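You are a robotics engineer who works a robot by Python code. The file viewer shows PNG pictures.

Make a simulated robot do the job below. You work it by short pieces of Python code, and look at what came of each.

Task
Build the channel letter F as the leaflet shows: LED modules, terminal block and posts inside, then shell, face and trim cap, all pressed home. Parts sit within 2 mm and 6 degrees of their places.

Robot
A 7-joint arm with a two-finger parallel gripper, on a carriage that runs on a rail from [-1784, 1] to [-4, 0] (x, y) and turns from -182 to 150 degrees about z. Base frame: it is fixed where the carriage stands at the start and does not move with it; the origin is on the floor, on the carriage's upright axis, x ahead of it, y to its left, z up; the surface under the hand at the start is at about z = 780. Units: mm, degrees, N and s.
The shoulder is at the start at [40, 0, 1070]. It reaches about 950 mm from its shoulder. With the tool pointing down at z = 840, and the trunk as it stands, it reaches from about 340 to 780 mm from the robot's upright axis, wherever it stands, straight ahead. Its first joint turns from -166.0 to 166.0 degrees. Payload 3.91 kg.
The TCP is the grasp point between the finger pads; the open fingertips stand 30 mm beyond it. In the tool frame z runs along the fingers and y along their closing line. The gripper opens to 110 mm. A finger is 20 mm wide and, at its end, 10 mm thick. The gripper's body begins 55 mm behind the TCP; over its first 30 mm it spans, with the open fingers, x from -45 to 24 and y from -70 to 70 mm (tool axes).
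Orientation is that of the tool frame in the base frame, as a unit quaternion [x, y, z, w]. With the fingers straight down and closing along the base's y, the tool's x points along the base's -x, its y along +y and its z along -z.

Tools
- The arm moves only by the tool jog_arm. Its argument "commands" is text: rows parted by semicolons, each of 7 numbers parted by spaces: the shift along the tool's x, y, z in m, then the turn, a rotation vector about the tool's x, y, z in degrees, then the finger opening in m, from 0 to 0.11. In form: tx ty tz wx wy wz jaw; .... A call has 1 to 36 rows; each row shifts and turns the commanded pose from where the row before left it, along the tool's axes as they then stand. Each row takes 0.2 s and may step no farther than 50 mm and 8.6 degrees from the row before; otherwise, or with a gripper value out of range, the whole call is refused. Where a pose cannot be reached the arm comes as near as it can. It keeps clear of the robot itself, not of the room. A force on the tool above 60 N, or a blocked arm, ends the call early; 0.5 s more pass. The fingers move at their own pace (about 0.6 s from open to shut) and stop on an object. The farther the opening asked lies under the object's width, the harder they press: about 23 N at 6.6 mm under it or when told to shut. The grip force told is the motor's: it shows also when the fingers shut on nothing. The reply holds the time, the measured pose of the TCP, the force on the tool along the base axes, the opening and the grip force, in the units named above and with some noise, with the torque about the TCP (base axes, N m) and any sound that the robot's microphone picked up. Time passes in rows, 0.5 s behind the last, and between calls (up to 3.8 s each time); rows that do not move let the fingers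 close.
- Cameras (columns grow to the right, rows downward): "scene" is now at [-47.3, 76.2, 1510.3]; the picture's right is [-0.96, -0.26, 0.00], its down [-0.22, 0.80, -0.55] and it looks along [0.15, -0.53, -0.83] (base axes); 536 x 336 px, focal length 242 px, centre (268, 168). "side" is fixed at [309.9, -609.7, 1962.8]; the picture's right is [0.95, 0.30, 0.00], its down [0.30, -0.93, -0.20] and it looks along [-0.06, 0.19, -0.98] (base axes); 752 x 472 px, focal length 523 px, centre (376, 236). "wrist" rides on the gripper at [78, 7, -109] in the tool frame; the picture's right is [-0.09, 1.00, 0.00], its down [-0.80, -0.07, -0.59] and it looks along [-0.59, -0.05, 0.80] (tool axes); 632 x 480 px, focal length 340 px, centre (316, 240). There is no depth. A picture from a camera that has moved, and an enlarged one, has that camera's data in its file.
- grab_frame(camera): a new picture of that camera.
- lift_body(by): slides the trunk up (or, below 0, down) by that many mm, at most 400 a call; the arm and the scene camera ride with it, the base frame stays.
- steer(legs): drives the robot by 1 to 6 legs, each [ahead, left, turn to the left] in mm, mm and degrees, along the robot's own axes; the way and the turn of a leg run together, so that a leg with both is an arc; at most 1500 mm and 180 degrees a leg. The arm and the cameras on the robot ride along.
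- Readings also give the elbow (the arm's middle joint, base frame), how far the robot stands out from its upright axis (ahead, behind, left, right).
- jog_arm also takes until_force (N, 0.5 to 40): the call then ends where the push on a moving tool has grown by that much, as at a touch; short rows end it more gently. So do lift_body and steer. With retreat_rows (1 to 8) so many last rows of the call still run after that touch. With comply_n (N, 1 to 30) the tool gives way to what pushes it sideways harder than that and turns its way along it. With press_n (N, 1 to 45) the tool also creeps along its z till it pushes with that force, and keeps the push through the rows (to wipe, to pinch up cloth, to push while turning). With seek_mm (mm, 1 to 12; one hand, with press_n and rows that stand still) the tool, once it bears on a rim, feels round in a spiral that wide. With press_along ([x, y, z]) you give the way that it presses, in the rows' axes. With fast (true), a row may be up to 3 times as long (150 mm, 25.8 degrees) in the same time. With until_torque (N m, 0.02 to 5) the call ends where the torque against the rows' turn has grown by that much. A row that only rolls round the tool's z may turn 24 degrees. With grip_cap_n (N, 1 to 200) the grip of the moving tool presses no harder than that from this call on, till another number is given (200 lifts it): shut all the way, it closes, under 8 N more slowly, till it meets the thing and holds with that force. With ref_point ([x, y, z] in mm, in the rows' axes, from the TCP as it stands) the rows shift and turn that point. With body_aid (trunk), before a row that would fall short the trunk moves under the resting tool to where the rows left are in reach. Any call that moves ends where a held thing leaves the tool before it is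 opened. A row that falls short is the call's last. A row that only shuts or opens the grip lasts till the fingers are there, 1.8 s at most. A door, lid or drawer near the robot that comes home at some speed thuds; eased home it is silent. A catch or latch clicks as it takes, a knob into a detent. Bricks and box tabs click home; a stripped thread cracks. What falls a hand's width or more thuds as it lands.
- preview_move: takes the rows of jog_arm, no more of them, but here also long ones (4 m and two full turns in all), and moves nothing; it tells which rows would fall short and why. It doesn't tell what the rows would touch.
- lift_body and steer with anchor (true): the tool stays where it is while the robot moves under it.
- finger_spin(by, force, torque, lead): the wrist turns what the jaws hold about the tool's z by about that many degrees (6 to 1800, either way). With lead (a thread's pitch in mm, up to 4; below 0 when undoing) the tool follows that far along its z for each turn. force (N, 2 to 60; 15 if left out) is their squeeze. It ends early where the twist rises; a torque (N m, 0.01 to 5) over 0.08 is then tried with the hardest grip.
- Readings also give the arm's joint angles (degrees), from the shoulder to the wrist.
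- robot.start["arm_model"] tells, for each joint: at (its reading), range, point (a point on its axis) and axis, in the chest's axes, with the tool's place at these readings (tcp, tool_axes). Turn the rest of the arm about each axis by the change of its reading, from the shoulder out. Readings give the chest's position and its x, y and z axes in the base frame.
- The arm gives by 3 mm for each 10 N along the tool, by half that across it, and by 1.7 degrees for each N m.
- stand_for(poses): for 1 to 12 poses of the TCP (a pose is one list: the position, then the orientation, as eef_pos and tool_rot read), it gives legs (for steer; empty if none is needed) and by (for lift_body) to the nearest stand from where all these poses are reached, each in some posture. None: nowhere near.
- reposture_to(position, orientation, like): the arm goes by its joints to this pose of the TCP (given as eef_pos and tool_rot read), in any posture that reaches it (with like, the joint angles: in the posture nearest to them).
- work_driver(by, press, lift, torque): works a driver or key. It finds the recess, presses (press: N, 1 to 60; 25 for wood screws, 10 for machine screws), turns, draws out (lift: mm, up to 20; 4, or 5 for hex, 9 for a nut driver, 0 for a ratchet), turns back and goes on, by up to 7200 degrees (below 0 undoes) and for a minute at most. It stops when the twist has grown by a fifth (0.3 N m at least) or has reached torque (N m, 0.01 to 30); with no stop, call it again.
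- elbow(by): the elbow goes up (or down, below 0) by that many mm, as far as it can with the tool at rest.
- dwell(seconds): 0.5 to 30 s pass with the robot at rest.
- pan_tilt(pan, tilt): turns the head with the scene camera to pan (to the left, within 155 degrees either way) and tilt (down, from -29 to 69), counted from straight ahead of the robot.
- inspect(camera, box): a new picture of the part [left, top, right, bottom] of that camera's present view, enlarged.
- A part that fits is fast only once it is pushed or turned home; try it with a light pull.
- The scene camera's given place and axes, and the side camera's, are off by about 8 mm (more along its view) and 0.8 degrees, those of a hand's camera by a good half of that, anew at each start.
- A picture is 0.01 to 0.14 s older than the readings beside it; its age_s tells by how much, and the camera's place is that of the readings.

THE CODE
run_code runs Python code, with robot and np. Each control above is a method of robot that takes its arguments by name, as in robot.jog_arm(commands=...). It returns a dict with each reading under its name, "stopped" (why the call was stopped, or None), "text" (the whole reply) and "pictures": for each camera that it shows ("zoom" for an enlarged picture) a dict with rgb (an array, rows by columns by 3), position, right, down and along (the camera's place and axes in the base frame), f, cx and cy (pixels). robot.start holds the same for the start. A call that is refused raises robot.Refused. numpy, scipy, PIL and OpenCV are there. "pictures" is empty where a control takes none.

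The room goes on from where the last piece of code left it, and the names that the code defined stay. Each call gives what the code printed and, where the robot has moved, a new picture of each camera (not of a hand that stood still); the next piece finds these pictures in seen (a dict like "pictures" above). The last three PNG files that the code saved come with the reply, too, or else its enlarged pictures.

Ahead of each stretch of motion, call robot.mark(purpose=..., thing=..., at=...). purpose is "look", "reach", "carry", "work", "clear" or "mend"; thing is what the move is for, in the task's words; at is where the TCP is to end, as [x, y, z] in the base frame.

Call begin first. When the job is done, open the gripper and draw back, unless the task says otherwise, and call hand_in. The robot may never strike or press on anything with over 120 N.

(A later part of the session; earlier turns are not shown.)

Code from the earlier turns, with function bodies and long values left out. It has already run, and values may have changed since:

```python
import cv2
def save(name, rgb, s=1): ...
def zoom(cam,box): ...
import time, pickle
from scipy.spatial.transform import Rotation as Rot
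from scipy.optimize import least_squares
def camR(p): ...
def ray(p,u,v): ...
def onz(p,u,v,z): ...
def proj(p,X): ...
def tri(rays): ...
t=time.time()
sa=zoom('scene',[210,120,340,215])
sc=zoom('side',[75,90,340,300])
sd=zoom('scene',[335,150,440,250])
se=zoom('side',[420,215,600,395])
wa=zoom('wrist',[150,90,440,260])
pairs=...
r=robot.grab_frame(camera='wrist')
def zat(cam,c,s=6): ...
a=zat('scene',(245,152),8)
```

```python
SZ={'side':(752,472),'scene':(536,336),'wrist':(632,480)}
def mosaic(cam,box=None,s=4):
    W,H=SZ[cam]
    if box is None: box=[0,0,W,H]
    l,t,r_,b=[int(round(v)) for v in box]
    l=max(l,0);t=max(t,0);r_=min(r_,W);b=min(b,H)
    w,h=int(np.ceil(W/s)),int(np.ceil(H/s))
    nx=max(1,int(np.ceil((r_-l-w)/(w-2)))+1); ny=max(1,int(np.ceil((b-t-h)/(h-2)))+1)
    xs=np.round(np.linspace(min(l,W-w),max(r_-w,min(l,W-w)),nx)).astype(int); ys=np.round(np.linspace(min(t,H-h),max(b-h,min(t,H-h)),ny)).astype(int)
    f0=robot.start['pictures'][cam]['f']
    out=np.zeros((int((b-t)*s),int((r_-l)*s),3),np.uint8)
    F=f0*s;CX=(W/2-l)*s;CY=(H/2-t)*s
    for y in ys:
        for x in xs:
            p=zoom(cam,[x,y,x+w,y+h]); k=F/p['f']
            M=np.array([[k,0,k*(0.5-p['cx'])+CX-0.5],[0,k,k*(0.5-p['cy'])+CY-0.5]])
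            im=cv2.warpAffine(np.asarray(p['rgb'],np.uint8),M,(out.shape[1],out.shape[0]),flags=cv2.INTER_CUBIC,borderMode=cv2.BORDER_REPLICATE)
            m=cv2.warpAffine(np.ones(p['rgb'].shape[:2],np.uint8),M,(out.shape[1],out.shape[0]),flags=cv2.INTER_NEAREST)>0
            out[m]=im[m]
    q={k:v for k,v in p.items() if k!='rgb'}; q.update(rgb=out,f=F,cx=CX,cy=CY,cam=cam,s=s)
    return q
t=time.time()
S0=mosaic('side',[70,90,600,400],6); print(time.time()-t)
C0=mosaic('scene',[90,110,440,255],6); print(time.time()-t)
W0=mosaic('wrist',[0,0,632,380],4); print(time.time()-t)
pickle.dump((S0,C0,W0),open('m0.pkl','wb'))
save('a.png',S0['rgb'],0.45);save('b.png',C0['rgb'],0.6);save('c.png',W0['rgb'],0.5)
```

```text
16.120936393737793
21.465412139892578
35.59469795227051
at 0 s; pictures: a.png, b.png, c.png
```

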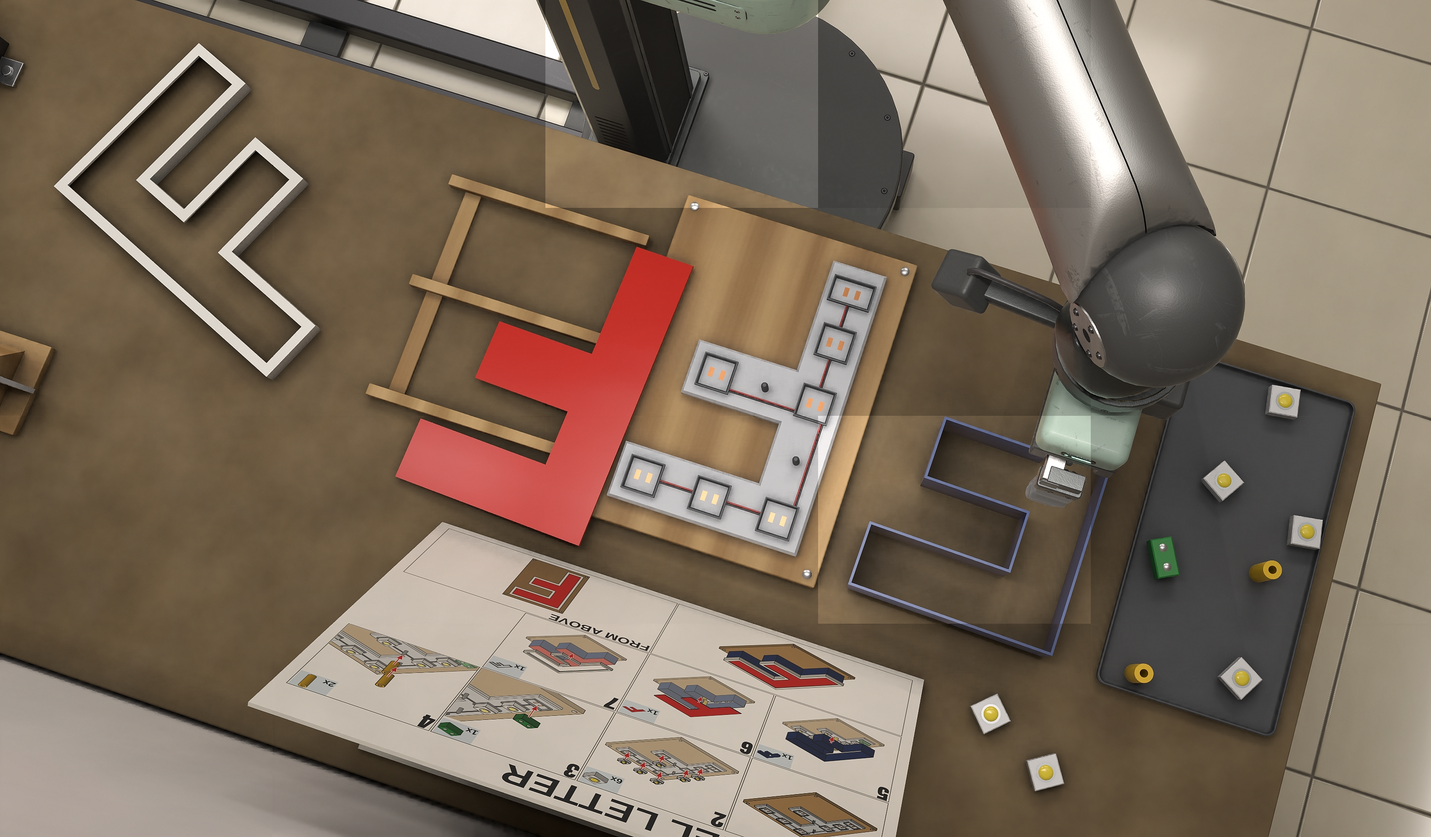

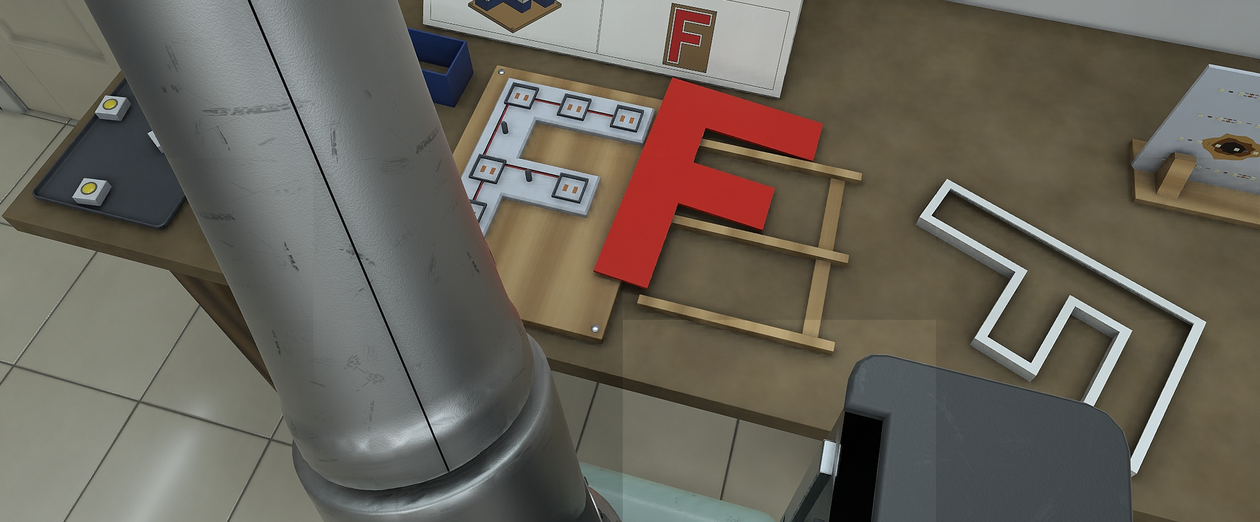

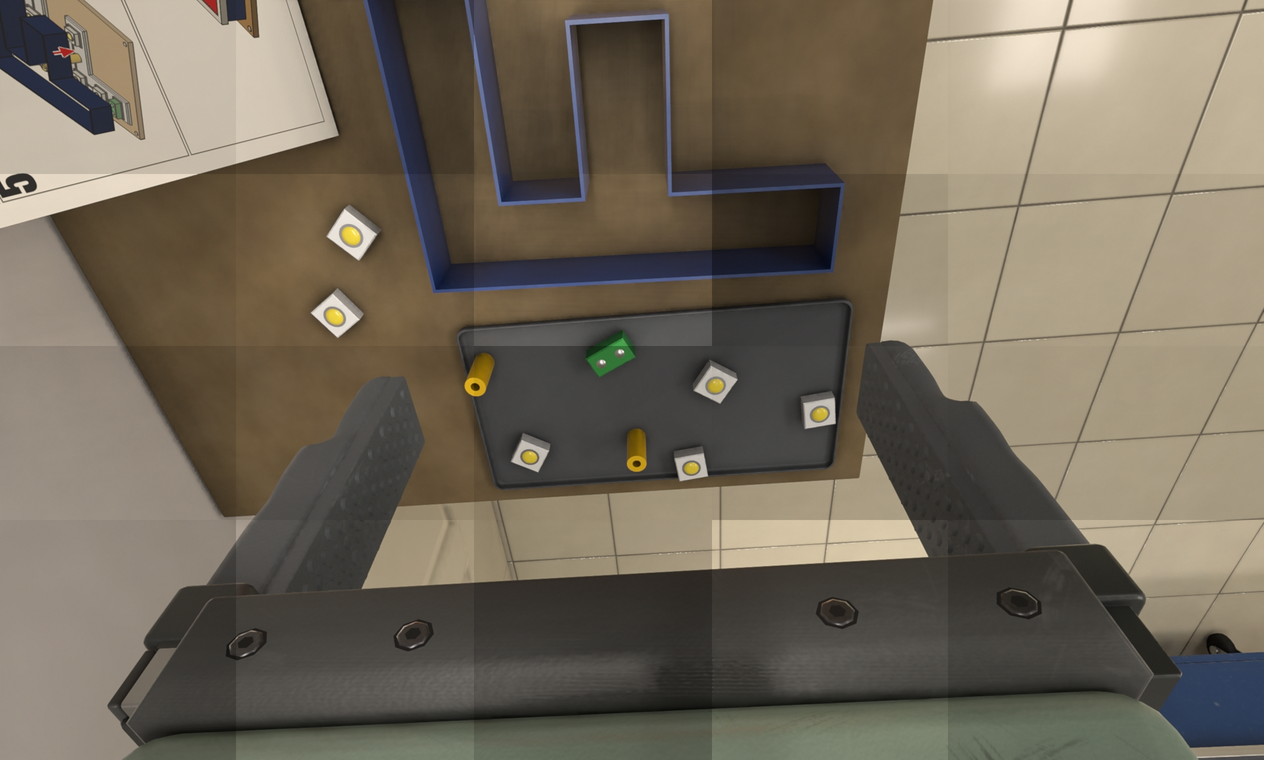

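```python
from scipy import ndimage as ndi
CAL={'side':np.zeros(6),'scene':np.zeros(6),'wrist':np.zeros(6)}
def calib(p,d=None,e=None):
    if d is None: d=CAL[p['cam']]
    if e is None: e=p.get('eps')
    R=camR(p); q=dict(p)
    pos=np.array(p['position'],float)+R@d[:3]; R=R@Rot.from_rotvec(np.radians(d[3:6])).as_matrix()
    if e is not None:
        pos=pos+e[:3]; R=Rot.from_rotvec(np.radians(e[3:])).as_matrix()@R
    q.update(position=pos,right=R[:,0],down=R[:,1],along=R[:,2]); return q
def sample(p,X,img=None):
    uv=proj(p,X).astype(np.float32)-0.5
    sh=uv.shape[:-1]; uv=uv.reshape(-1,sh[-1],2)
    im=np.asarray(p['rgb'] if img is None else img)
    o=cv2.remap(im,uv[...,0],uv[...,1],cv2.INTER_LINEAR)
    return o.reshape(sh+(3,))
def ortho(p,c,w,h=None,res=0.1):
    # picture with +x right, +y up
    h=h or w
    xs=c[0]+(np.arange(int(w/res))+0.5)*res-w/2; ys=c[1]-(np.arange(int(h/res))+0.5)*res+h/2
    X=np.stack(list(np.meshgrid(xs,ys))+[np.full((len(ys),len(xs)),c[2])],-1)
    return sample(p,X),X
def refine_line(img,a,b,w=4,trim=0.12,sign=0,chan=None,n=None):
    a=np.array(a,float);b=np.array(b,float);L=np.linalg.norm(b-a);t=(b-a)/L;nn=np.array([-t[1],t[0]])
    n=n or int(np.clip(L/2,8,120))
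    ss=np.linspace(trim*L,(1-trim)*L,n); oo=np.arange(-w-2,w+2.01,0.25)
    P=a+ss[:,None,None]*t+oo[None,:,None]*nn
    v=cv2.remap(img,(P[...,0]-0.5).astype(np.float32),(P[...,1]-0.5).astype(np.float32),cv2.INTER_CUBIC).astype(float)
    v=ndi.gaussian_filter1d(v,1.0,axis=0)
    g=ndi.gaussian_filter1d(v,3,axis=1,order=1)
    if chan is not None: g=(g@np.array(chan,float))*sign
    elif sign: g=g.sum(-1)*sign
    else: g=np.linalg.norm(g,axis=-1)
    g[:,:8]=-1e9;g[:,-8:]=-1e9
    k=g.argmax(1); off=oo[k]
    A=np.c_[np.ones(n),ss-L/2]; wt=np.ones(n); c=np.array([np.median(off),0])
    for i in range(12):
        rr=off-A@c; wt=1/(1+(rr/0.5)**2); c=np.linalg.lstsq(A*wt[:,None],off*wt,rcond=None)[0]
    return a+nn*(c[0]-c[1]*L/2), b+nn*(c[0]+c[1]*L/2), float(np.mean(np.abs(rr)<0.8))
def isect(l1,l2):
    h=lambda p:np.r_[p,1]
    x=np.cross(np.cross(h(l1[0]),h(l1[1])),np.cross(h(l2[0]),h(l2[1]))); return x[:2]/x[2]
def refine_poly(img,P,w=4,closed=True,**k):
    P=np.array(P,float);n=len(P)
    for it in range(2):
        Ls=[refine_line(img,P[i],P[(i+1)%n],w if it==0 else 2,**k) for i in range(n if closed else n-1)]
        if closed: P=np.array([isect(Ls[i-1],Ls[i]) for i in range(n)])
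        else: P=np.array([Ls[0][0]]+[isect(Ls[i-1],Ls[i]) for i in range(1,n-1)]+[Ls[-1][1]])
    return P,[round(l[2],2) for l in Ls]
def draw(img,polys,s=1,box=None,col=(0,255,0),closed=True):
    im=np.asarray(img)
    o=np.zeros(2)
    if box is not None:
        box=[int(max(v,0)) for v in box]; im=im[box[1]:box[3],box[0]:box[2]]; o=np.array(box[:2])
    im=cv2.resize(im,None,fx=s,fy=s,interpolation=cv2.INTER_CUBIC if s>1 else cv2.INTER_AREA).copy()
    for P in polys:
        Q=(((np.array(P,float).reshape(-1,2)-o)*s-0.5)*16).round().astype(np.int32)
        if len(Q)==1: cv2.circle(im,tuple(int(v) for v in Q[0]),40,col,1,cv2.LINE_AA,4)
        else: cv2.polylines(im,[Q],closed,col,1,cv2.LINE_AA,4)
    return im
# F corner order: 0 top-left(outer corner),1 top arm end top,2 top arm end low,3 inner,4 inner,5 mid end top,6 mid end low,7 inner,8 foot right,9 foot left
faceS=np.array([(581,545),(396,476),(420,419),(547,464),(567,412),(475,377),(498,322),(593,353),(636,247),(693,266)])/0.45
faceC=np.array([(672,77),(824,123),(815,160),(706,129),(694,161),(775,187),(764,230),(678,204),(646,288),(594,271)])/0.6
faceS,q=refine_poly(S0['rgb'],faceS,6);print(q)
faceC,q=refine_poly(C0['rgb'],faceC,5);print(q)
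capS=np.array([(54,186),(198,43),(245,84),(151,180),(183,209),(255,137),(304,180),(232,253),(314,326),(268,377)])/0.45
capC=np.array([(1206,322),(1134,474),(1075,440),(1131,331),(1072,295),(1031,370),(977,334),(1026,271),(921,217),(948,179)])/0.6
capC[3]=np.array((1119,334))/0.6;capC[4]=np.array((1076,307))/0.6;capC[5]=np.array((1034,372))/0.6;capC[6]=np.array((975,338))/0.6;capC[7]=np.array((1014,273))/0.6
save('a.png',draw(S0['rgb'],[faceS,capS],0.8,[80,60,1600,1250]))
save('b.png',draw(C0['rgb'],[faceC,capC],1.2,[950,100,2050,820]))
```

```text
[1.0, 1.0, 1.0, 1.0, 1.0, 1.0, 1.0, 1.0, 1.0, 1.0]
[1.0, 1.0, 1.0, 1.0, 1.0, 1.0, 1.0, 1.0, 1.0, 1.0]
at 0 s; pictures: a.png, b.png
```

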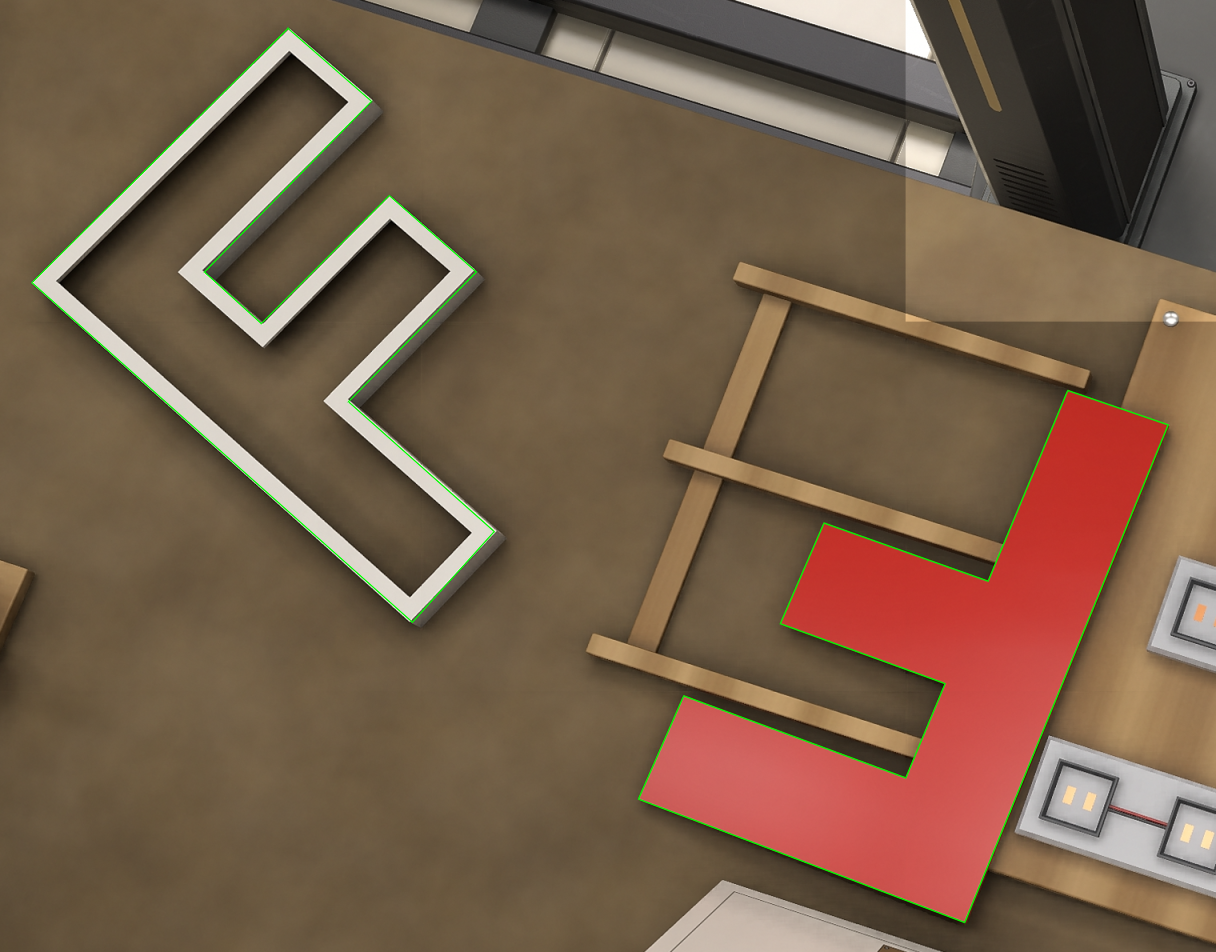

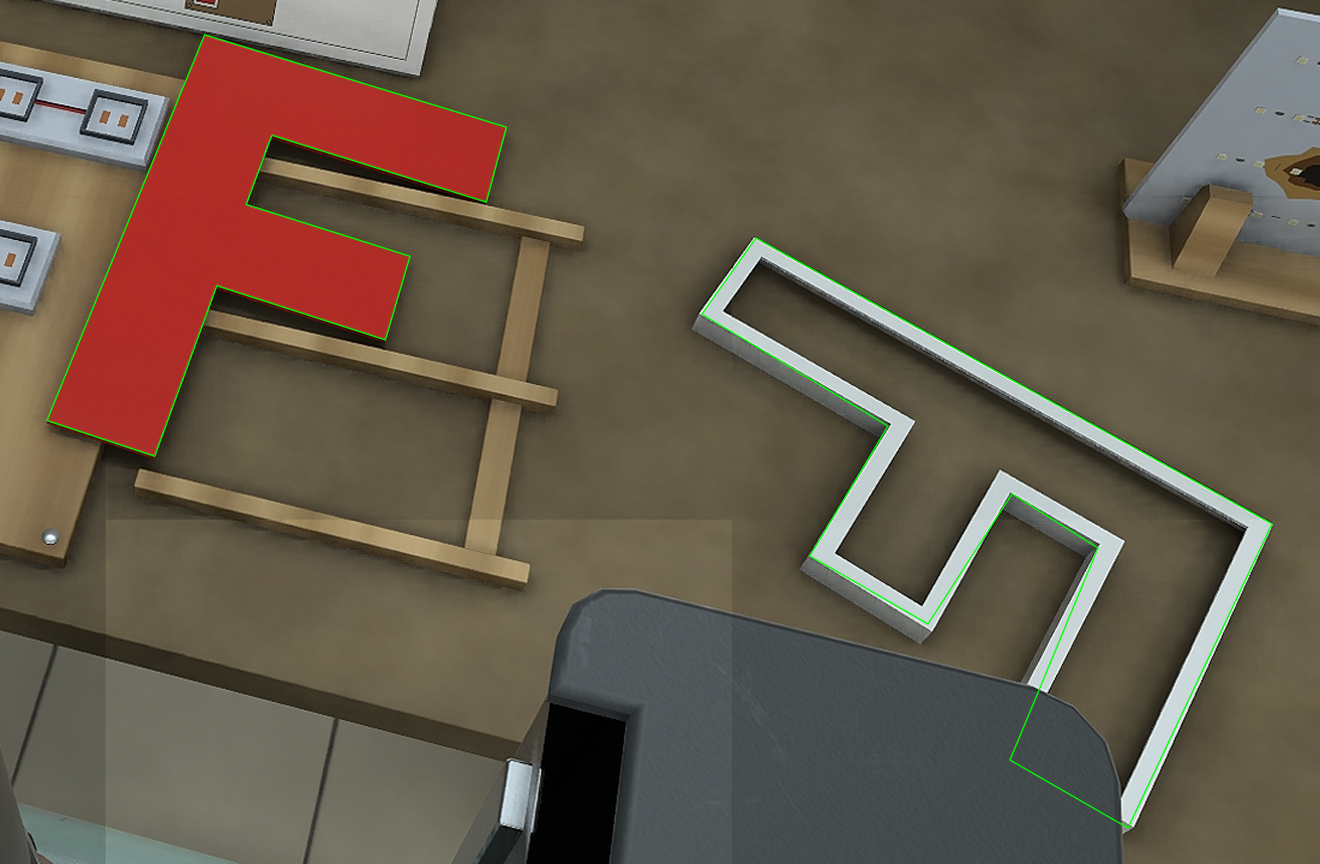

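```python
capS,q=refine_poly(S0['rgb'],capS,4);print(q)
capC[5]+= [2,4]
ch=np.array([np.array((1030,688))/1.2+[950,100]]+list(capC[3:])+[capC[0],capC[1]])
ch,q=refine_poly(C0['rgb'],ch,4,closed=False);print(q)
capC[3:]=ch[1:8];capC[0]=ch[8]
VIEWS={'S0':S0,'C0':C0,'W0':W0}
OBS={}
for i in range(10):
    OBS['S0',f'face{i}']=faceS[i];OBS['C0',f'face{i}']=faceC[i];OBS['S0',f'cap{i}']=capS[i]
    if i not in(1,2): OBS['C0',f'cap{i}']=capC[i]
def blobs(img,mask,amin=20):
    n,lab,st,ce=cv2.connectedComponentsWithStats(mask.astype(np.uint8))
    return [(ce[i]+0.5,st[i,4]) for i in range(1,n) if st[i,4]>=amin]
def pads(p,c,show=None):
    # two copper pads about the 3D point c; returns the pixel of (-x pad,+x pad)
    im,X=ortho(p,c,21,16,0.1); f=im.astype(float)
    s=(f[...,0]-f[...,2])/(f.sum(-1)+30); s=ndi.gaussian_filter(s,1.5)
    bg=np.median(s); hi=np.percentile(s,93); m=s>(bg+hi)/2
    m=ndi.binary_opening(m,iterations=6)
    bl=sorted(blobs(im,m,1500),key=lambda b:-b[1])[:2]; bl.sort(key=lambda b:b[0][0])
    if show is not None: show.append(draw(im,[[b[0]] for b in bl]))
    if len(bl)<2 or hi-bg<0.05: return None
    return [proj(p,[c[0]-10.5+b[0][0]*0.1,c[1]+8-b[0][1]*0.1,c[2]]) for b in bl],[int(b[1]) for b in bl]
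def circle(p,c,r,w=1.2,sign=0,chan=None,show=None,res=0.1,ang=None,its=3):
    c=np.array(c,float)
    for it in range(its):
        th=np.radians(np.arange(0,360,4.) if ang is None else ang); rr=np.arange(r-w-0.5,r+w+0.5,0.04)
        X=c+np.stack([np.cos(th)[:,None]*rr,np.sin(th)[:,None]*rr,0*th[:,None]*rr],-1)
        v=sample(p,X).astype(float); g=ndi.gaussian_filter1d(v,4,axis=1,order=1)
        g=(g@np.array(chan,float))*sign if chan is not None else (g.sum(-1)*sign if sign else np.linalg.norm(g,axis=-1))
        g[:,:12]=-1e9;g[:,-12:]=-1e9
        e=rr[g.argmax(1)]; P=np.c_[np.cos(th)*e,np.sin(th)*e]
        s=least_squares(lambda x:np.linalg.norm(P-x[:2],axis=1)-x[2],[0,0,r],loss='cauchy',f_scale=0.15)
        c[:2]+=s.x[:2]; r=s.x[2]; w=max(w*0.6,0.5)
    if show is not None:
        im,_=ortho(p,c,40,40,0.2); show.append(draw(im,[100+5*r*np.c_[np.cos(th),-np.sin(th)]]))
    return c,r,float(np.mean(np.abs(s.fun)<0.2))
def tile(ims,n=6):
    h=max(i.shape[0] for i in ims);w=max(i.shape[1] for i in ims)
    out=np.zeros((h*((len(ims)+n-1)//n),w*min(n,len(ims)),3),np.uint8)
    for k,i in enumerate(ims): out[k//n*h:k//n*h+i.shape[0],k%n*w:k%n*w+i.shape[1]]=i
    return out
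sh=[]
seatpx={'S0':{'A':(642,476),'B':(709,498),'C':(777,520),'D':(716,373),'E':(815,405),'F':(835,344),'T':(852,294)},'C0':{'A':(627,119),'B':(574,108),'C':(522,97),'D':(570,188),'E':(488,170)}}
for v,sc_ in (('S0',.45),('C0',.6)):
    for k,uv in seatpx[v].items():
        c=onz(VIEWS[v],uv[0]/sc_,uv[1]/sc_,796); o,ar=pads(VIEWS[v],c,sh); print(v,k,ar)
        OBS[v,f'pad{k}0']=o[0];OBS[v,f'pad{k}1']=o[1]
ledpx={'S0':{1:(991,713),2:(1046,773),3:(1242,678),4:(1224,480),5:(1307,532),6:(1285,400)},'W0':{1:(351,236),2:(335,316),3:(530,457),4:(716,385),5:(692,467),6:(820,414)},'C0':{5:(110,104),6:(90,188)}}
for v,sc_ in (('S0',.45),('W0',.5),('C0',.6)):
    for k,uv in ledpx[v].items():
        c=onz(VIEWS[v],uv[0]/sc_,uv[1]/sc_,785); c,r_,q=circle(VIEWS[v],c,8,1.3,sign=-1 if (v,k)==('S0',1) else 1,chan=[1,1,0],show=sh); print(v,k,c,round(r_,2),round(q,2))
        if q>0.6: OBS[v,f'led{k}']=proj(VIEWS[v],c)
for v,sc_,d in (('S0',.45,{1:(1143,673),2:(1272,570)}),('W0',.5,{1:(475,386),2:(637,463)})):
    for k,uv in d.items():
        c=onz(VIEWS[v],uv[0]/sc_,uv[1]/sc_,815); c,r_,q=circle(VIEWS[v],c,3.3,1.3,sign=1,show=sh); print(v,k,c,round(r_,2),round(q,2))
        OBS[v,f'post{k}']=proj(VIEWS[v],c)
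save('a.png',tile(sh))
save('b.png',draw(S0['rgb'],[],2,[1870,900,2480,1480]))
save('c.png',draw(W0['rgb'],[],1.3,[700,0,1720,620]))
```

```text
[1.0, 1.0, 1.0, 1.0, 1.0, 1.0, 1.0, 1.0, 1.0, 1.0]
[1.0, 1.0, 1.0, 1.0, 1.0, 1.0, 1.0, 1.0, 1.0]
S0 A [3519, 3494]
S0 B [3596, 3584]
S0 C [3575, 3605]
S0 D [3172, 3210]
S0 E [3204, 3205]
S0 F [3127, 3123]
S0 T [3073, 3057]
C0 A [2797, 2915]
C0 B [2778, 2777]
C0 C [2820, 2722]
C0 D [2828, 2887]
C0 E [2839, 2901]
S0 1 [ 445.88 -594.82  785.  ] 7.85 1.0
S0 2 [ 500.96 -625.6   785.  ] 8.06 0.76
S0 3 [ 633.46 -505.43  785.  ] 7.98 0.99
S0 4 [ 578.48 -350.34  785.  ] 7.31 0.44
S0 5 [ 655.8  -372.51  785.  ] 8.03 0.94
S0 6 [ 611.37 -269.72  785.  ] 7.99 0.97
W0 1 [ 444.02 -590.06  785.  ] 7.76 1.0
W0 2 [ 497.95 -620.46  785.  ] 7.73 1.0
W0 3 [ 629.35 -504.1   785.  ] 7.74 1.0
W0 4 [ 576.82 -352.34  785.  ] 7.8 1.0
W0 5 [ 651.89 -373.34  785.  ] 7.74 1.0
W0 6 [ 609.02 -271.89  785.  ] 7.78 1.0
C0 5 [ 672.69 -368.21  785.  ] 8.07 0.68
C0 6 [ 627.92 -264.89  785.  ] 8.08 0.78
S0 1 [ 549.84 -527.83  815.  ] 3.3 1.0
S0 2 [ 627.6 -417.   815. ] 3.31 1.0
W0 1 [ 546.25 -524.57  815.  ] 3.15 1.0
W0 2 [ 622.52 -416.24  815.  ] 3.1 1.0
at 0 s; pictures: a.png, b.png, c.png
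```

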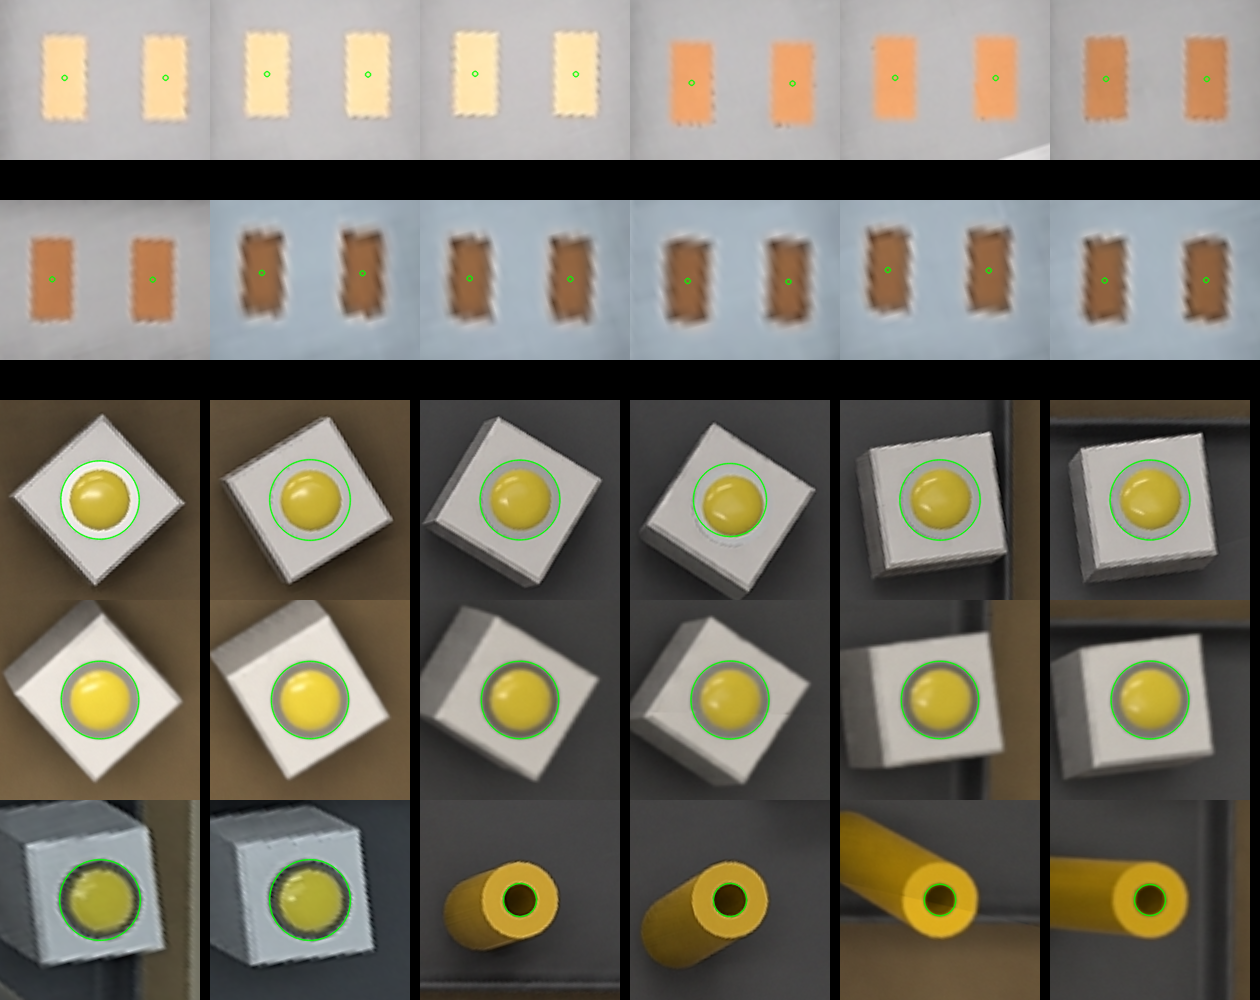

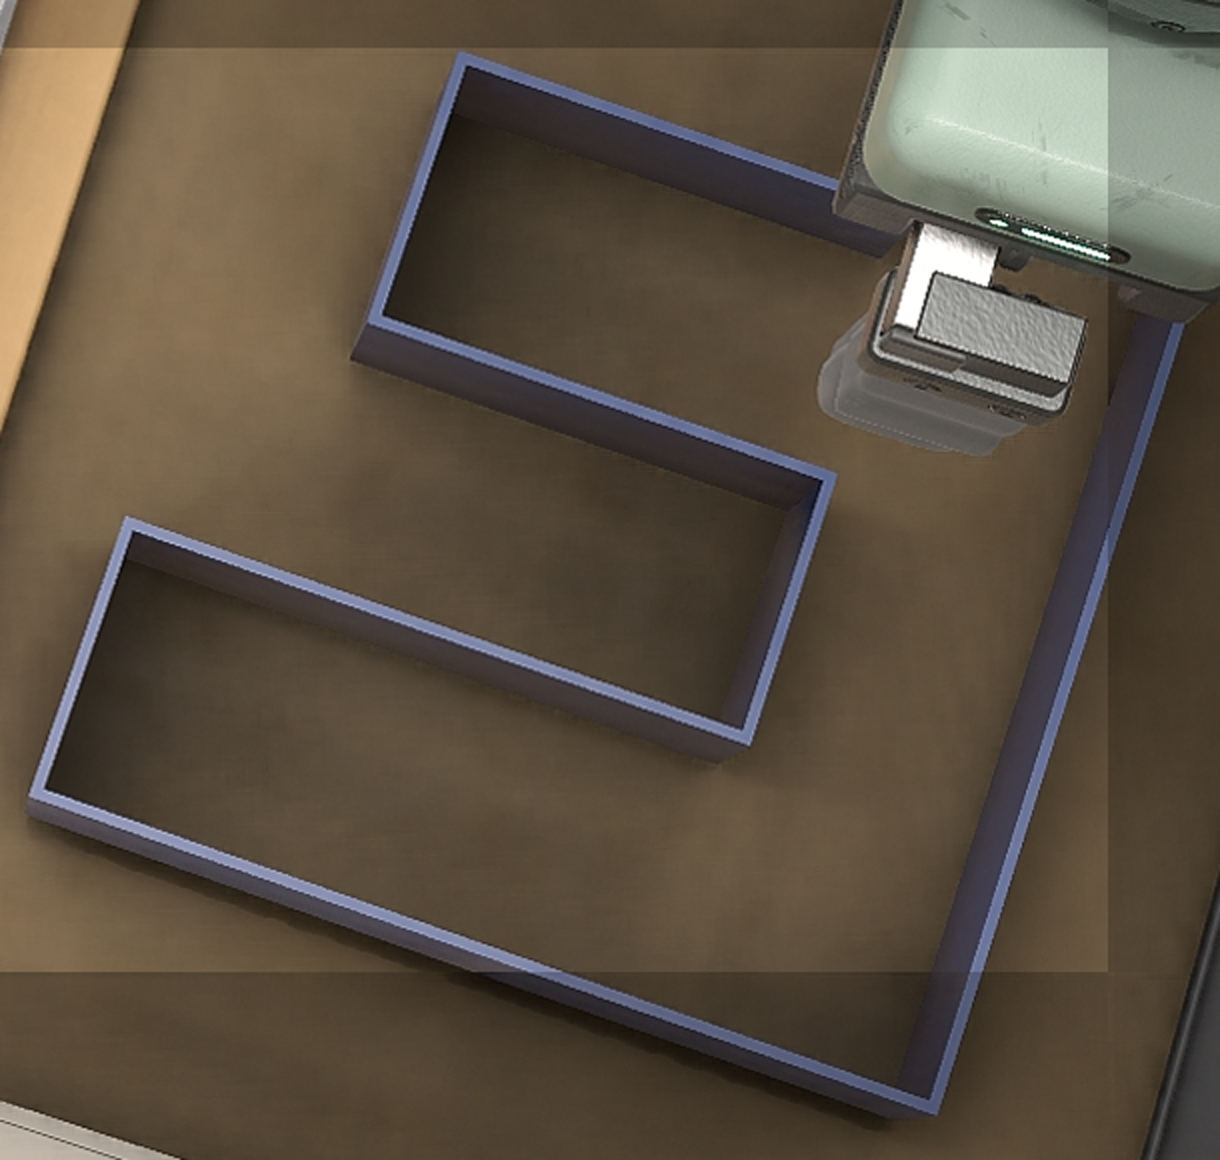

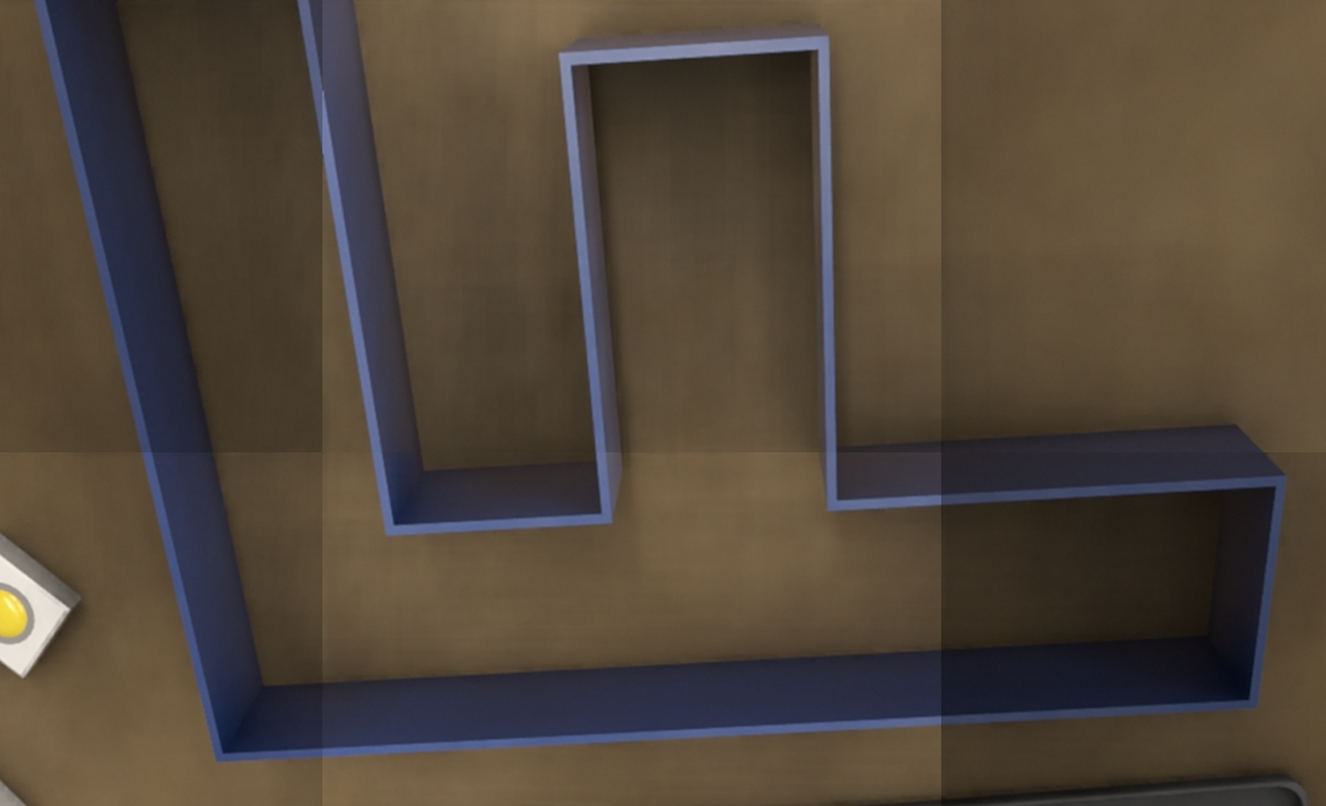

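```python
def edge3(p,a,b,w=2.0,width=None,chan=(0,0,1),sign=1,trim=4,sig=0.25,vis=None):
    # finds a line (or a bright band of that width) in the level plane of a,b; offset along left normal
    a=np.array(a,float);b=np.array(b,float);L=np.linalg.norm(b-a);t=(b-a)/L;nn=np.array([-t[1],t[0],0]);nn/=np.linalg.norm(nn)
    ss=np.linspace(trim,L-trim,int(max(8,min(L/1.0,120)))); hw=(width or 0)/2; st=0.05
    oo=np.arange(-w-hw-1,w+hw+1,st); X=a+ss[:,None,None]*t+oo[None,:,None]*nn
    uv=proj(p,X); H,W=p['rgb'].shape[:2]; ok=((uv[...,0]>1)&(uv[...,0]<W-1)&(uv[...,1]>1)&(uv[...,1]<H-1)).all(1)
    v=sample(p,X).astype(float); v=ndi.gaussian_filter1d(v,0.8,axis=0)
    g=ndi.gaussian_filter1d(v,sig/st,axis=1,order=1)/st
    g=(g@np.array(chan,float))*sign if sign else np.linalg.norm(g,axis=-1)
    if width:
        k=int(round(hw/st)); g=np.sqrt(np.clip(np.roll(g,k,1),0,None)*np.clip(-np.roll(g,-k,1),0,None))
    g[:,np.abs(oo)>w]=-1e9
    off=oo[g.argmax(1)]; ok&=g.max(1)>6
    if ok.sum()<6: return a,b,0.0,None
    s=ss[ok]-L/2;o=off[ok];A=np.c_[np.ones(len(s)),s]
    best=None;rg=np.random.RandomState(0)
    for i in range(60):
        j=rg.choice(len(s),2,replace=False); c=np.linalg.solve(A[j],o[j]); n=(np.abs(o-A@c)<0.2).sum()
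        if best is None or n>best[0]: best=(n,c)
    c=best[1]
    for i in range(8):
        rr=o-A@c; wt=1/(1+(rr/0.15)**2); c=np.linalg.lstsq(A*wt[:,None],o*wt,rcond=None)[0]
    inl=np.abs(rr)<0.25
    pts=a+(s[inl]+L/2)[:,None]*t+o[inl][:,None]*nn
    return a+nn*(c[0]-c[1]*L/2), b+nn*(c[0]+c[1]*L/2), float(inl.sum()/len(ss)), pts
def rim(p,P,w=2.5,width=2.5,qmin=0.35,**k):
    n=len(P); Ls=[edge3(p,P[i],P[(i+1)%n],w,width,**k) for i in range(n)]; out={}
    for i in range(n):
        if Ls[i-1][2]>qmin and Ls[i][2]>qmin:
            out[i]=np.r_[isect((Ls[i-1][0][:2],Ls[i-1][1][:2]),(Ls[i][0][:2],Ls[i][1][:2])),P[i][2]]
    return out,[round(l[2],2) for l in Ls]
def Fpoly(off=0,H=250,W=165,s=47,m0=101.5,Wm=134):
    # outline in letter axes: origin at outer top corner, arms along -x, stem along +y
    P=np.array([(0,0),(-W,0),(-W,s),(-s,s),(-s,m0),(-Wm,m0),(-Wm,m0+s),(-s,m0+s),(-s,H),(0,H)],float)
    D=np.array([(1,-1),(-1,-1),(-1,1),(-1,1),(-1,-1),(-1,-1),(-1,1),(-1,1),(-1,1),(1,1)],float)
    return P+off*D
def rot2(a): a=np.radians(a); return np.array([[np.cos(a),-np.sin(a)],[np.sin(a),np.cos(a)]])
def fit2(A,B,scale=False):
    a=A-A.mean(0);b=B-B.mean(0); th=np.degrees(np.arctan2((a[:,0]*b[:,1]-a[:,1]*b[:,0]).sum(),(a*b).sum()))
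    k=np.sqrt((b**2).sum()/(a**2).sum()) if scale else 1
    return B.mean(0)-k*rot2(th)@A.mean(0),th,k
for v,d,sc_,o in (('S0',{0:(933,1107),1:(38,795),2:(130,525),3:(747,738),4:(828,478),5:(376,319),6:(464,60)},2,(1870,900)),('W0',{0:(219,756),3:(390,529),4:(606,517),5:(566,59),6:(823,43),7:(832,505),8:(1279,482),9:(1254,703)},1.3,(700,0))):
    B=np.array([onz(VIEWS[v],uv[0]/sc_+o[0],uv[1]/sc_+o[1],825)[:2] for uv in d.values()]); A=Fpoly(2)[list(d)]
    t_,th,k=fit2(A,B,True); print(t_,th,k,((B-t_)@rot2(th)/k-A).round(1).tolist())
    P=np.c_[k*Fpoly(2)@rot2(th).T+t_,np.full(10,825)]
    out,q=rim(VIEWS[v],P); print(q)
    for i,X in out.items(): OBS[v,f'shell{i}']=proj(VIEWS[v],X)
LEVEL=[[f'pad{k}{j}' for k in 'ABCDEFT' for j in (0,1)],['led1','led2'],['led3','led4','led5','led6'],['post1','post2'],[f'cap{i}' for i in range(10)],[f'shell{i}' for i in range(10)]]
PTS={}
EXTRA=[]
def BA(verbose=True,epsp=0.15,epsr=0.03):
    names=sorted({k[1] for k in OBS}); vs=sorted({k[0] for k in OBS}); cams=list(CAL)
    for n in names:
        if n not in PTS:
            rs=[ray(calib(VIEWS[v]),*OBS[v,n]) for v in vs if (v,n) in OBS]
            PTS[n]=tri(rs)[0] if len(rs)>1 else rs[0][0]+rs[0][1]*(790-rs[0][0][2])/rs[0][1][2]
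    ev=[v for v in vs if VIEWS[v]['cam']=='wrist' or VIEWS[v].get('free')]
    ix={n:i for i,n in enumerate(names)}; nc=6*len(cams); ne=6*len(ev)
    x0=np.r_[np.concatenate([CAL[c] for c in cams]),np.concatenate([VIEWS[v].get('eps',np.zeros(6)) for v in ev]),np.concatenate([PTS[n] for n in names])]
    ob={v:([ix[n] for n in names if (v,n) in OBS],np.array([OBS[v,n] for n in names if (v,n) in OBS])) for v in vs}
    lite={v:{k:w for k,w in VIEWS[v].items() if k!='rgb'} for v in vs}
    def fun(x,rep=False):
        cal={c:x[6*i:6*i+6] for i,c in enumerate(cams)}; P=x[nc+ne:].reshape(-1,3); R=[];rp={}
        for v in vs:
            e=x[nc+6*ev.index(v):nc+6*ev.index(v)+6] if v in ev else np.zeros(6)
            p=calib(lite[v],cal[lite[v]['cam']],e); i,uv=ob[v]
            dist=np.linalg.norm(P[i]-p['position'],axis=1)[:,None]
            err=(proj(p,P[i])-uv)*dist/p['f']; rp[v]=err
            R.append((err/np.hypot(0.06,0.25*dist/p['f'])).ravel())
            if v in ev: R.append(e/np.r_[[epsp]*3,[epsr]*3]/lite[v].get('free',1))
        for c in cams: R.append(cal[c]/(np.array([5,5,8,.5,.5,.5])*(0.55 if c=='wrist' else 1)))
        for g in LEVEL:
            z=np.array([P[ix[n],2] for n in g if n in ix])
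            if len(z)>1: R.append((z-z.mean())/0.05)
        R.append((P[:,2]-790)/300)
        for f in EXTRA: R.append(np.atleast_1d(f(lambda n:P[ix[n]],cal)))
        return rp if rep else np.concatenate(R)
    s=least_squares(fun,x0,loss='soft_l1',f_scale=2.5,x_scale='jac',max_nfev=60)
    x=s.x; sd=np.sqrt(np.diag(np.linalg.pinv(s.jac.T@s.jac)))
    for i,c in enumerate(cams):
        CAL[c]=x[6*i:6*i+6].copy()
        if verbose: print(c,CAL[c],'+-',sd[6*i:6*i+6])
    for i,v in enumerate(ev): VIEWS[v]['eps']=x[nc+6*i:nc+6*i+6].copy()
    global PSD; PSD={}
    for n in names: PTS[n]=x[nc+ne+3*ix[n]:][:3].copy(); PSD[n]=sd[nc+ne+3*ix[n]:][:3]
    if verbose:
        for v,e in fun(x,True).items():
            m=np.linalg.norm(e,axis=1); print(v,len(m),'rms %.2f max %.2f'%(np.sqrt((m**2).mean()),m.max()),names[ob[v][0][m.argmax()]],VIEWS[v].get('eps',''))
BA()
for n in sorted(PTS): print(n,PTS[n],PSD[n])
```

```text
[ 471.86 -533.98] -1.4861104644141374 0.9998738118955327 [[0.1, -0.3], [0.3, -0.3], [0.3, 0.3], [-0.1, 0.3], [-0.4, -0.5], [-0.3, 0.3], [-0.1, 0.3]]
[1.0, 1.0, 1.0, 1.0, 1.0, 1.0, 0.87, 0.05, 0.0, 0.6]
[ 469.14 -529.87] -2.0546475383366816 0.980697796540318 [[0.1, 0.0], [-0.0, 0.3], [-0.1, -0.4], [-0.1, -0.1], [-0.1, 0.1], [-0.0, 0.2], [0.3, -0.3], [-0.0, 0.3]]
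[0.92, 0.0, 0.86, 1.0, 1.0, 1.0, 1.0, 1.0, 1.0, 1.0]
side [2.11 0.8  0.89 0.03 0.03 0.11] +- [2.86 2.99 5.97 0.09 0.09 0.2 ]
scene [-1.16  5.81  5.48  0.34  0.6   0.11] +- [3.19 3.97 4.42 0.07 0.13 0.17]
wrist [-1.1   0.4  -4.51 -0.45  0.18 -0.13] +- [2.33 2.34 3.75 0.13 0.14 0.17]
C0 30 rms 0.07 max 0.23 face3 
S0 48 rms 0.03 max 0.09 face3 
W0 16 rms 0.03 max 0.05 led1 [-0. -0.  0.  0. -0.  0.]
cap0 [-463.43 -407.39  781.82] [6.29 3.58 6.16]
cap1 [-393.83 -243.72  781.82] [5.73 3.55 6.16]
cap2 [-339.16 -267.    781.82] [5.32 3.37 6.16]
cap3 [-385.43 -375.92  781.82] [5.69 3.37 6.16]
cap4 [-346.12 -392.69  781.82] [5.4  3.28 6.16]
cap5 [-311.63 -311.68  781.82] [5.12 3.22 6.16]
cap6 [-256.84 -335.    781.83] [4.74 3.08 6.16]
cap7 [-291.38 -415.93  781.83] [5.01 3.17 6.16]
cap8 [-197.32 -455.94  781.82] [4.37 3.04 6.16]
cap9 [-220.61 -510.7   781.82] [4.57 3.23 6.16]
face0 [  83.27 -566.7   787.63] [3.01 3.05 6.1 ]
face1 [ -87.84 -557.54  773.09] [3.78 3.19 6.22]
face2 [ -85.   -504.03  773.1 ] [3.72 2.98 6.21]
face3 [  32.74 -510.33  783.05] [3.14 2.85 6.13]
face4 [  35.36 -461.82  783.16] [3.09 2.7  6.12]
face5 [ -52.25 -457.09  775.76] [3.5  2.8  6.18]
face6 [ -49.35 -403.54  775.86] [3.46 2.7  6.18]
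face7 [  38.21 -408.21  783.27] [3.04 2.59 6.12]
face8 [  43.64 -306.14  783.59] [3.   2.6  6.11]
face9 [  96.95 -309.06  787.91] [2.82 2.54 6.08]
led1 [ 448.55 -594.38  780.31] [3.47 3.2  6.08]
led2 [ 503.82 -625.38  780.31] [3.78 3.42 6.08]
led3 [ 635.97 -505.42  783.9 ] [4.49 3.04 6.09]
led4 [ 581.82 -351.43  783.9 ] [4.09 2.68 6.09]
led5 [ 658.59 -372.48  783.9 ] [4.61 2.81 6.09]
led6 [ 614.41 -269.57  783.9 ] [4.31 2.83 6.09]
padA0 [ 110.33 -495.27  787.79] [2.87 2.73 6.08]
padA1 [ 120.47 -495.29  787.79] [2.84 2.73 6.08]
padB0 [ 169.03 -495.58  787.79] [2.76 2.7  6.08]
padB1 [ 179.17 -495.66  787.79] [2.75 2.7  6.08]
padC0 [ 228.72 -495.97  787.79] [2.74 2.69 6.08]
padC1 [ 238.85 -496.05  787.79] [2.74 2.69 6.08]
padD0 [ 141.32 -393.2   787.79] [2.73 2.49 6.08]
padD1 [ 151.46 -393.28  787.79] [2.72 2.48 6.08]
padE0 [ 229.39 -393.79  787.79] [2.68 2.45 6.08]
padE1 [ 239.51 -393.83  787.79] [2.68 2.45 6.08]
padF0 [ 229.72 -338.13  787.79] [2.66 2.45 6.08]
padF1 [ 239.86 -338.16  787.79] [2.67 2.45 6.08]
padT0 [ 230.03 -291.56  787.79] [2.67 2.51 6.08]
padT1 [ 240.15 -291.61  787.79] [2.67 2.51 6.08]
post1 [ 552.98 -527.46  810.64] [3.97 2.99 5.88]
post2 [ 631.18 -416.4   810.63] [4.43 2.79 5.88]
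shell0 [ 477.24 -535.88  818.69] [3.56 2.94 5.81]
shell1 [ 307.22 -530.6   818.69] [2.87 2.81 5.81]
shell2 [ 308.83 -478.84  818.69] [2.83 2.61 5.81]
shell3 [ 427.11 -482.52  818.69] [3.27 2.69 5.81]
shell4 [ 428.66 -432.16  818.69] [3.25 2.55 5.81]
shell5 [ 340.71 -429.44  818.69] [2.89 2.49 5.81]
shell6 [ 342.31 -377.64  818.69] [2.88 2.43 5.81]
shell7 [ 430.27 -380.36  818.69] [3.24 2.49 5.81]
shell8 [ 433.48 -278.2   818.69] [3.26 2.59 5.81]
shell9 [ 485.18 -279.83  818.69] [3.54 2.63 5.81]
at 0 s; pictures: none, as the robot has not moved
```

```python
ST=dict(robot.start)
def pose(r): return np.array(r['eef_pos'],float),Rot.from_quat(r['tool_rot']).as_matrix()
p0,R0=pose(ST); W0['tcp']=(p0,R0)
print('cam in tool',R0.T@(W0['position']-p0)); print((R0.T@camR(W0)).round(4).tolist())
fing=[np.array([(10,sg*55,-20),(10,sg*55,30),(-10,sg*55,30),(-10,sg*55,-20)]) for sg in (-1,1)]+[np.array([(10,sg*55,30),(10,sg*65,30),(10,sg*65,10),(10,sg*55,10)]) for sg in (-1,1)]
a=[proj(W0,p0+f@R0.T) for f in fing]; b=[proj(calib(W0),p0+f@R0.T) for f in fing]
im=draw(draw(W0['rgb'],a,col=(255,0,0)),b)
save('a.png',np.hstack([im[620:1200,380:920],im[620:1200,1660:2220]]),1.2)
lf={'bl':((923,679),(428,33)),}
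z1=zoom('scene',[200,30,330,140]); z1['cam']='scene'
for nm,a,b in (('bot +x',(923/0.45,679/0.45),(92,268)),('bot -x',(443/0.45,522/0.45),(394,330))):
    print(nm,tri([ray(calib(S0),*a),ray(calib(z1),*b)]))
s_=dict(robot.start['pictures']['side'],cam='side')
for nm,a,b in (('top +x',(397,430),(98,17)),('top -x',(162,350),(451,72))):
    print(nm,tri([ray(calib(s_),*a),ray(calib(z1),*b)]))
im,X=ortho(calib(S0),(560,-440,784),300,440,0.4); save('b.png',im)
```

```text
cam in tool [  78.7    7.9 -108.6]
[[-0.0877, -0.8003, -0.5931], [0.9961, -0.0701, -0.0528], [0.0007, -0.5955, 0.8034]]
bot +x (array([ 389.29, -583.51,  767.5 ]), [0.972116564593319, 0.972116564593259])
bot -x (array([ -36.04, -581.25,  768.46]), [0.7577101493027707, 0.7577101493026779])
top +x (array([ 389.5 , -736.88, 1035.92]), [0.06745188311662872, 0.06745188311679223])
top -x (array([ -36.17, -733.44, 1036.61]), [0.3423091918819645, 0.34230919188199654])
at 0 s; pictures: a.png, b.png
```

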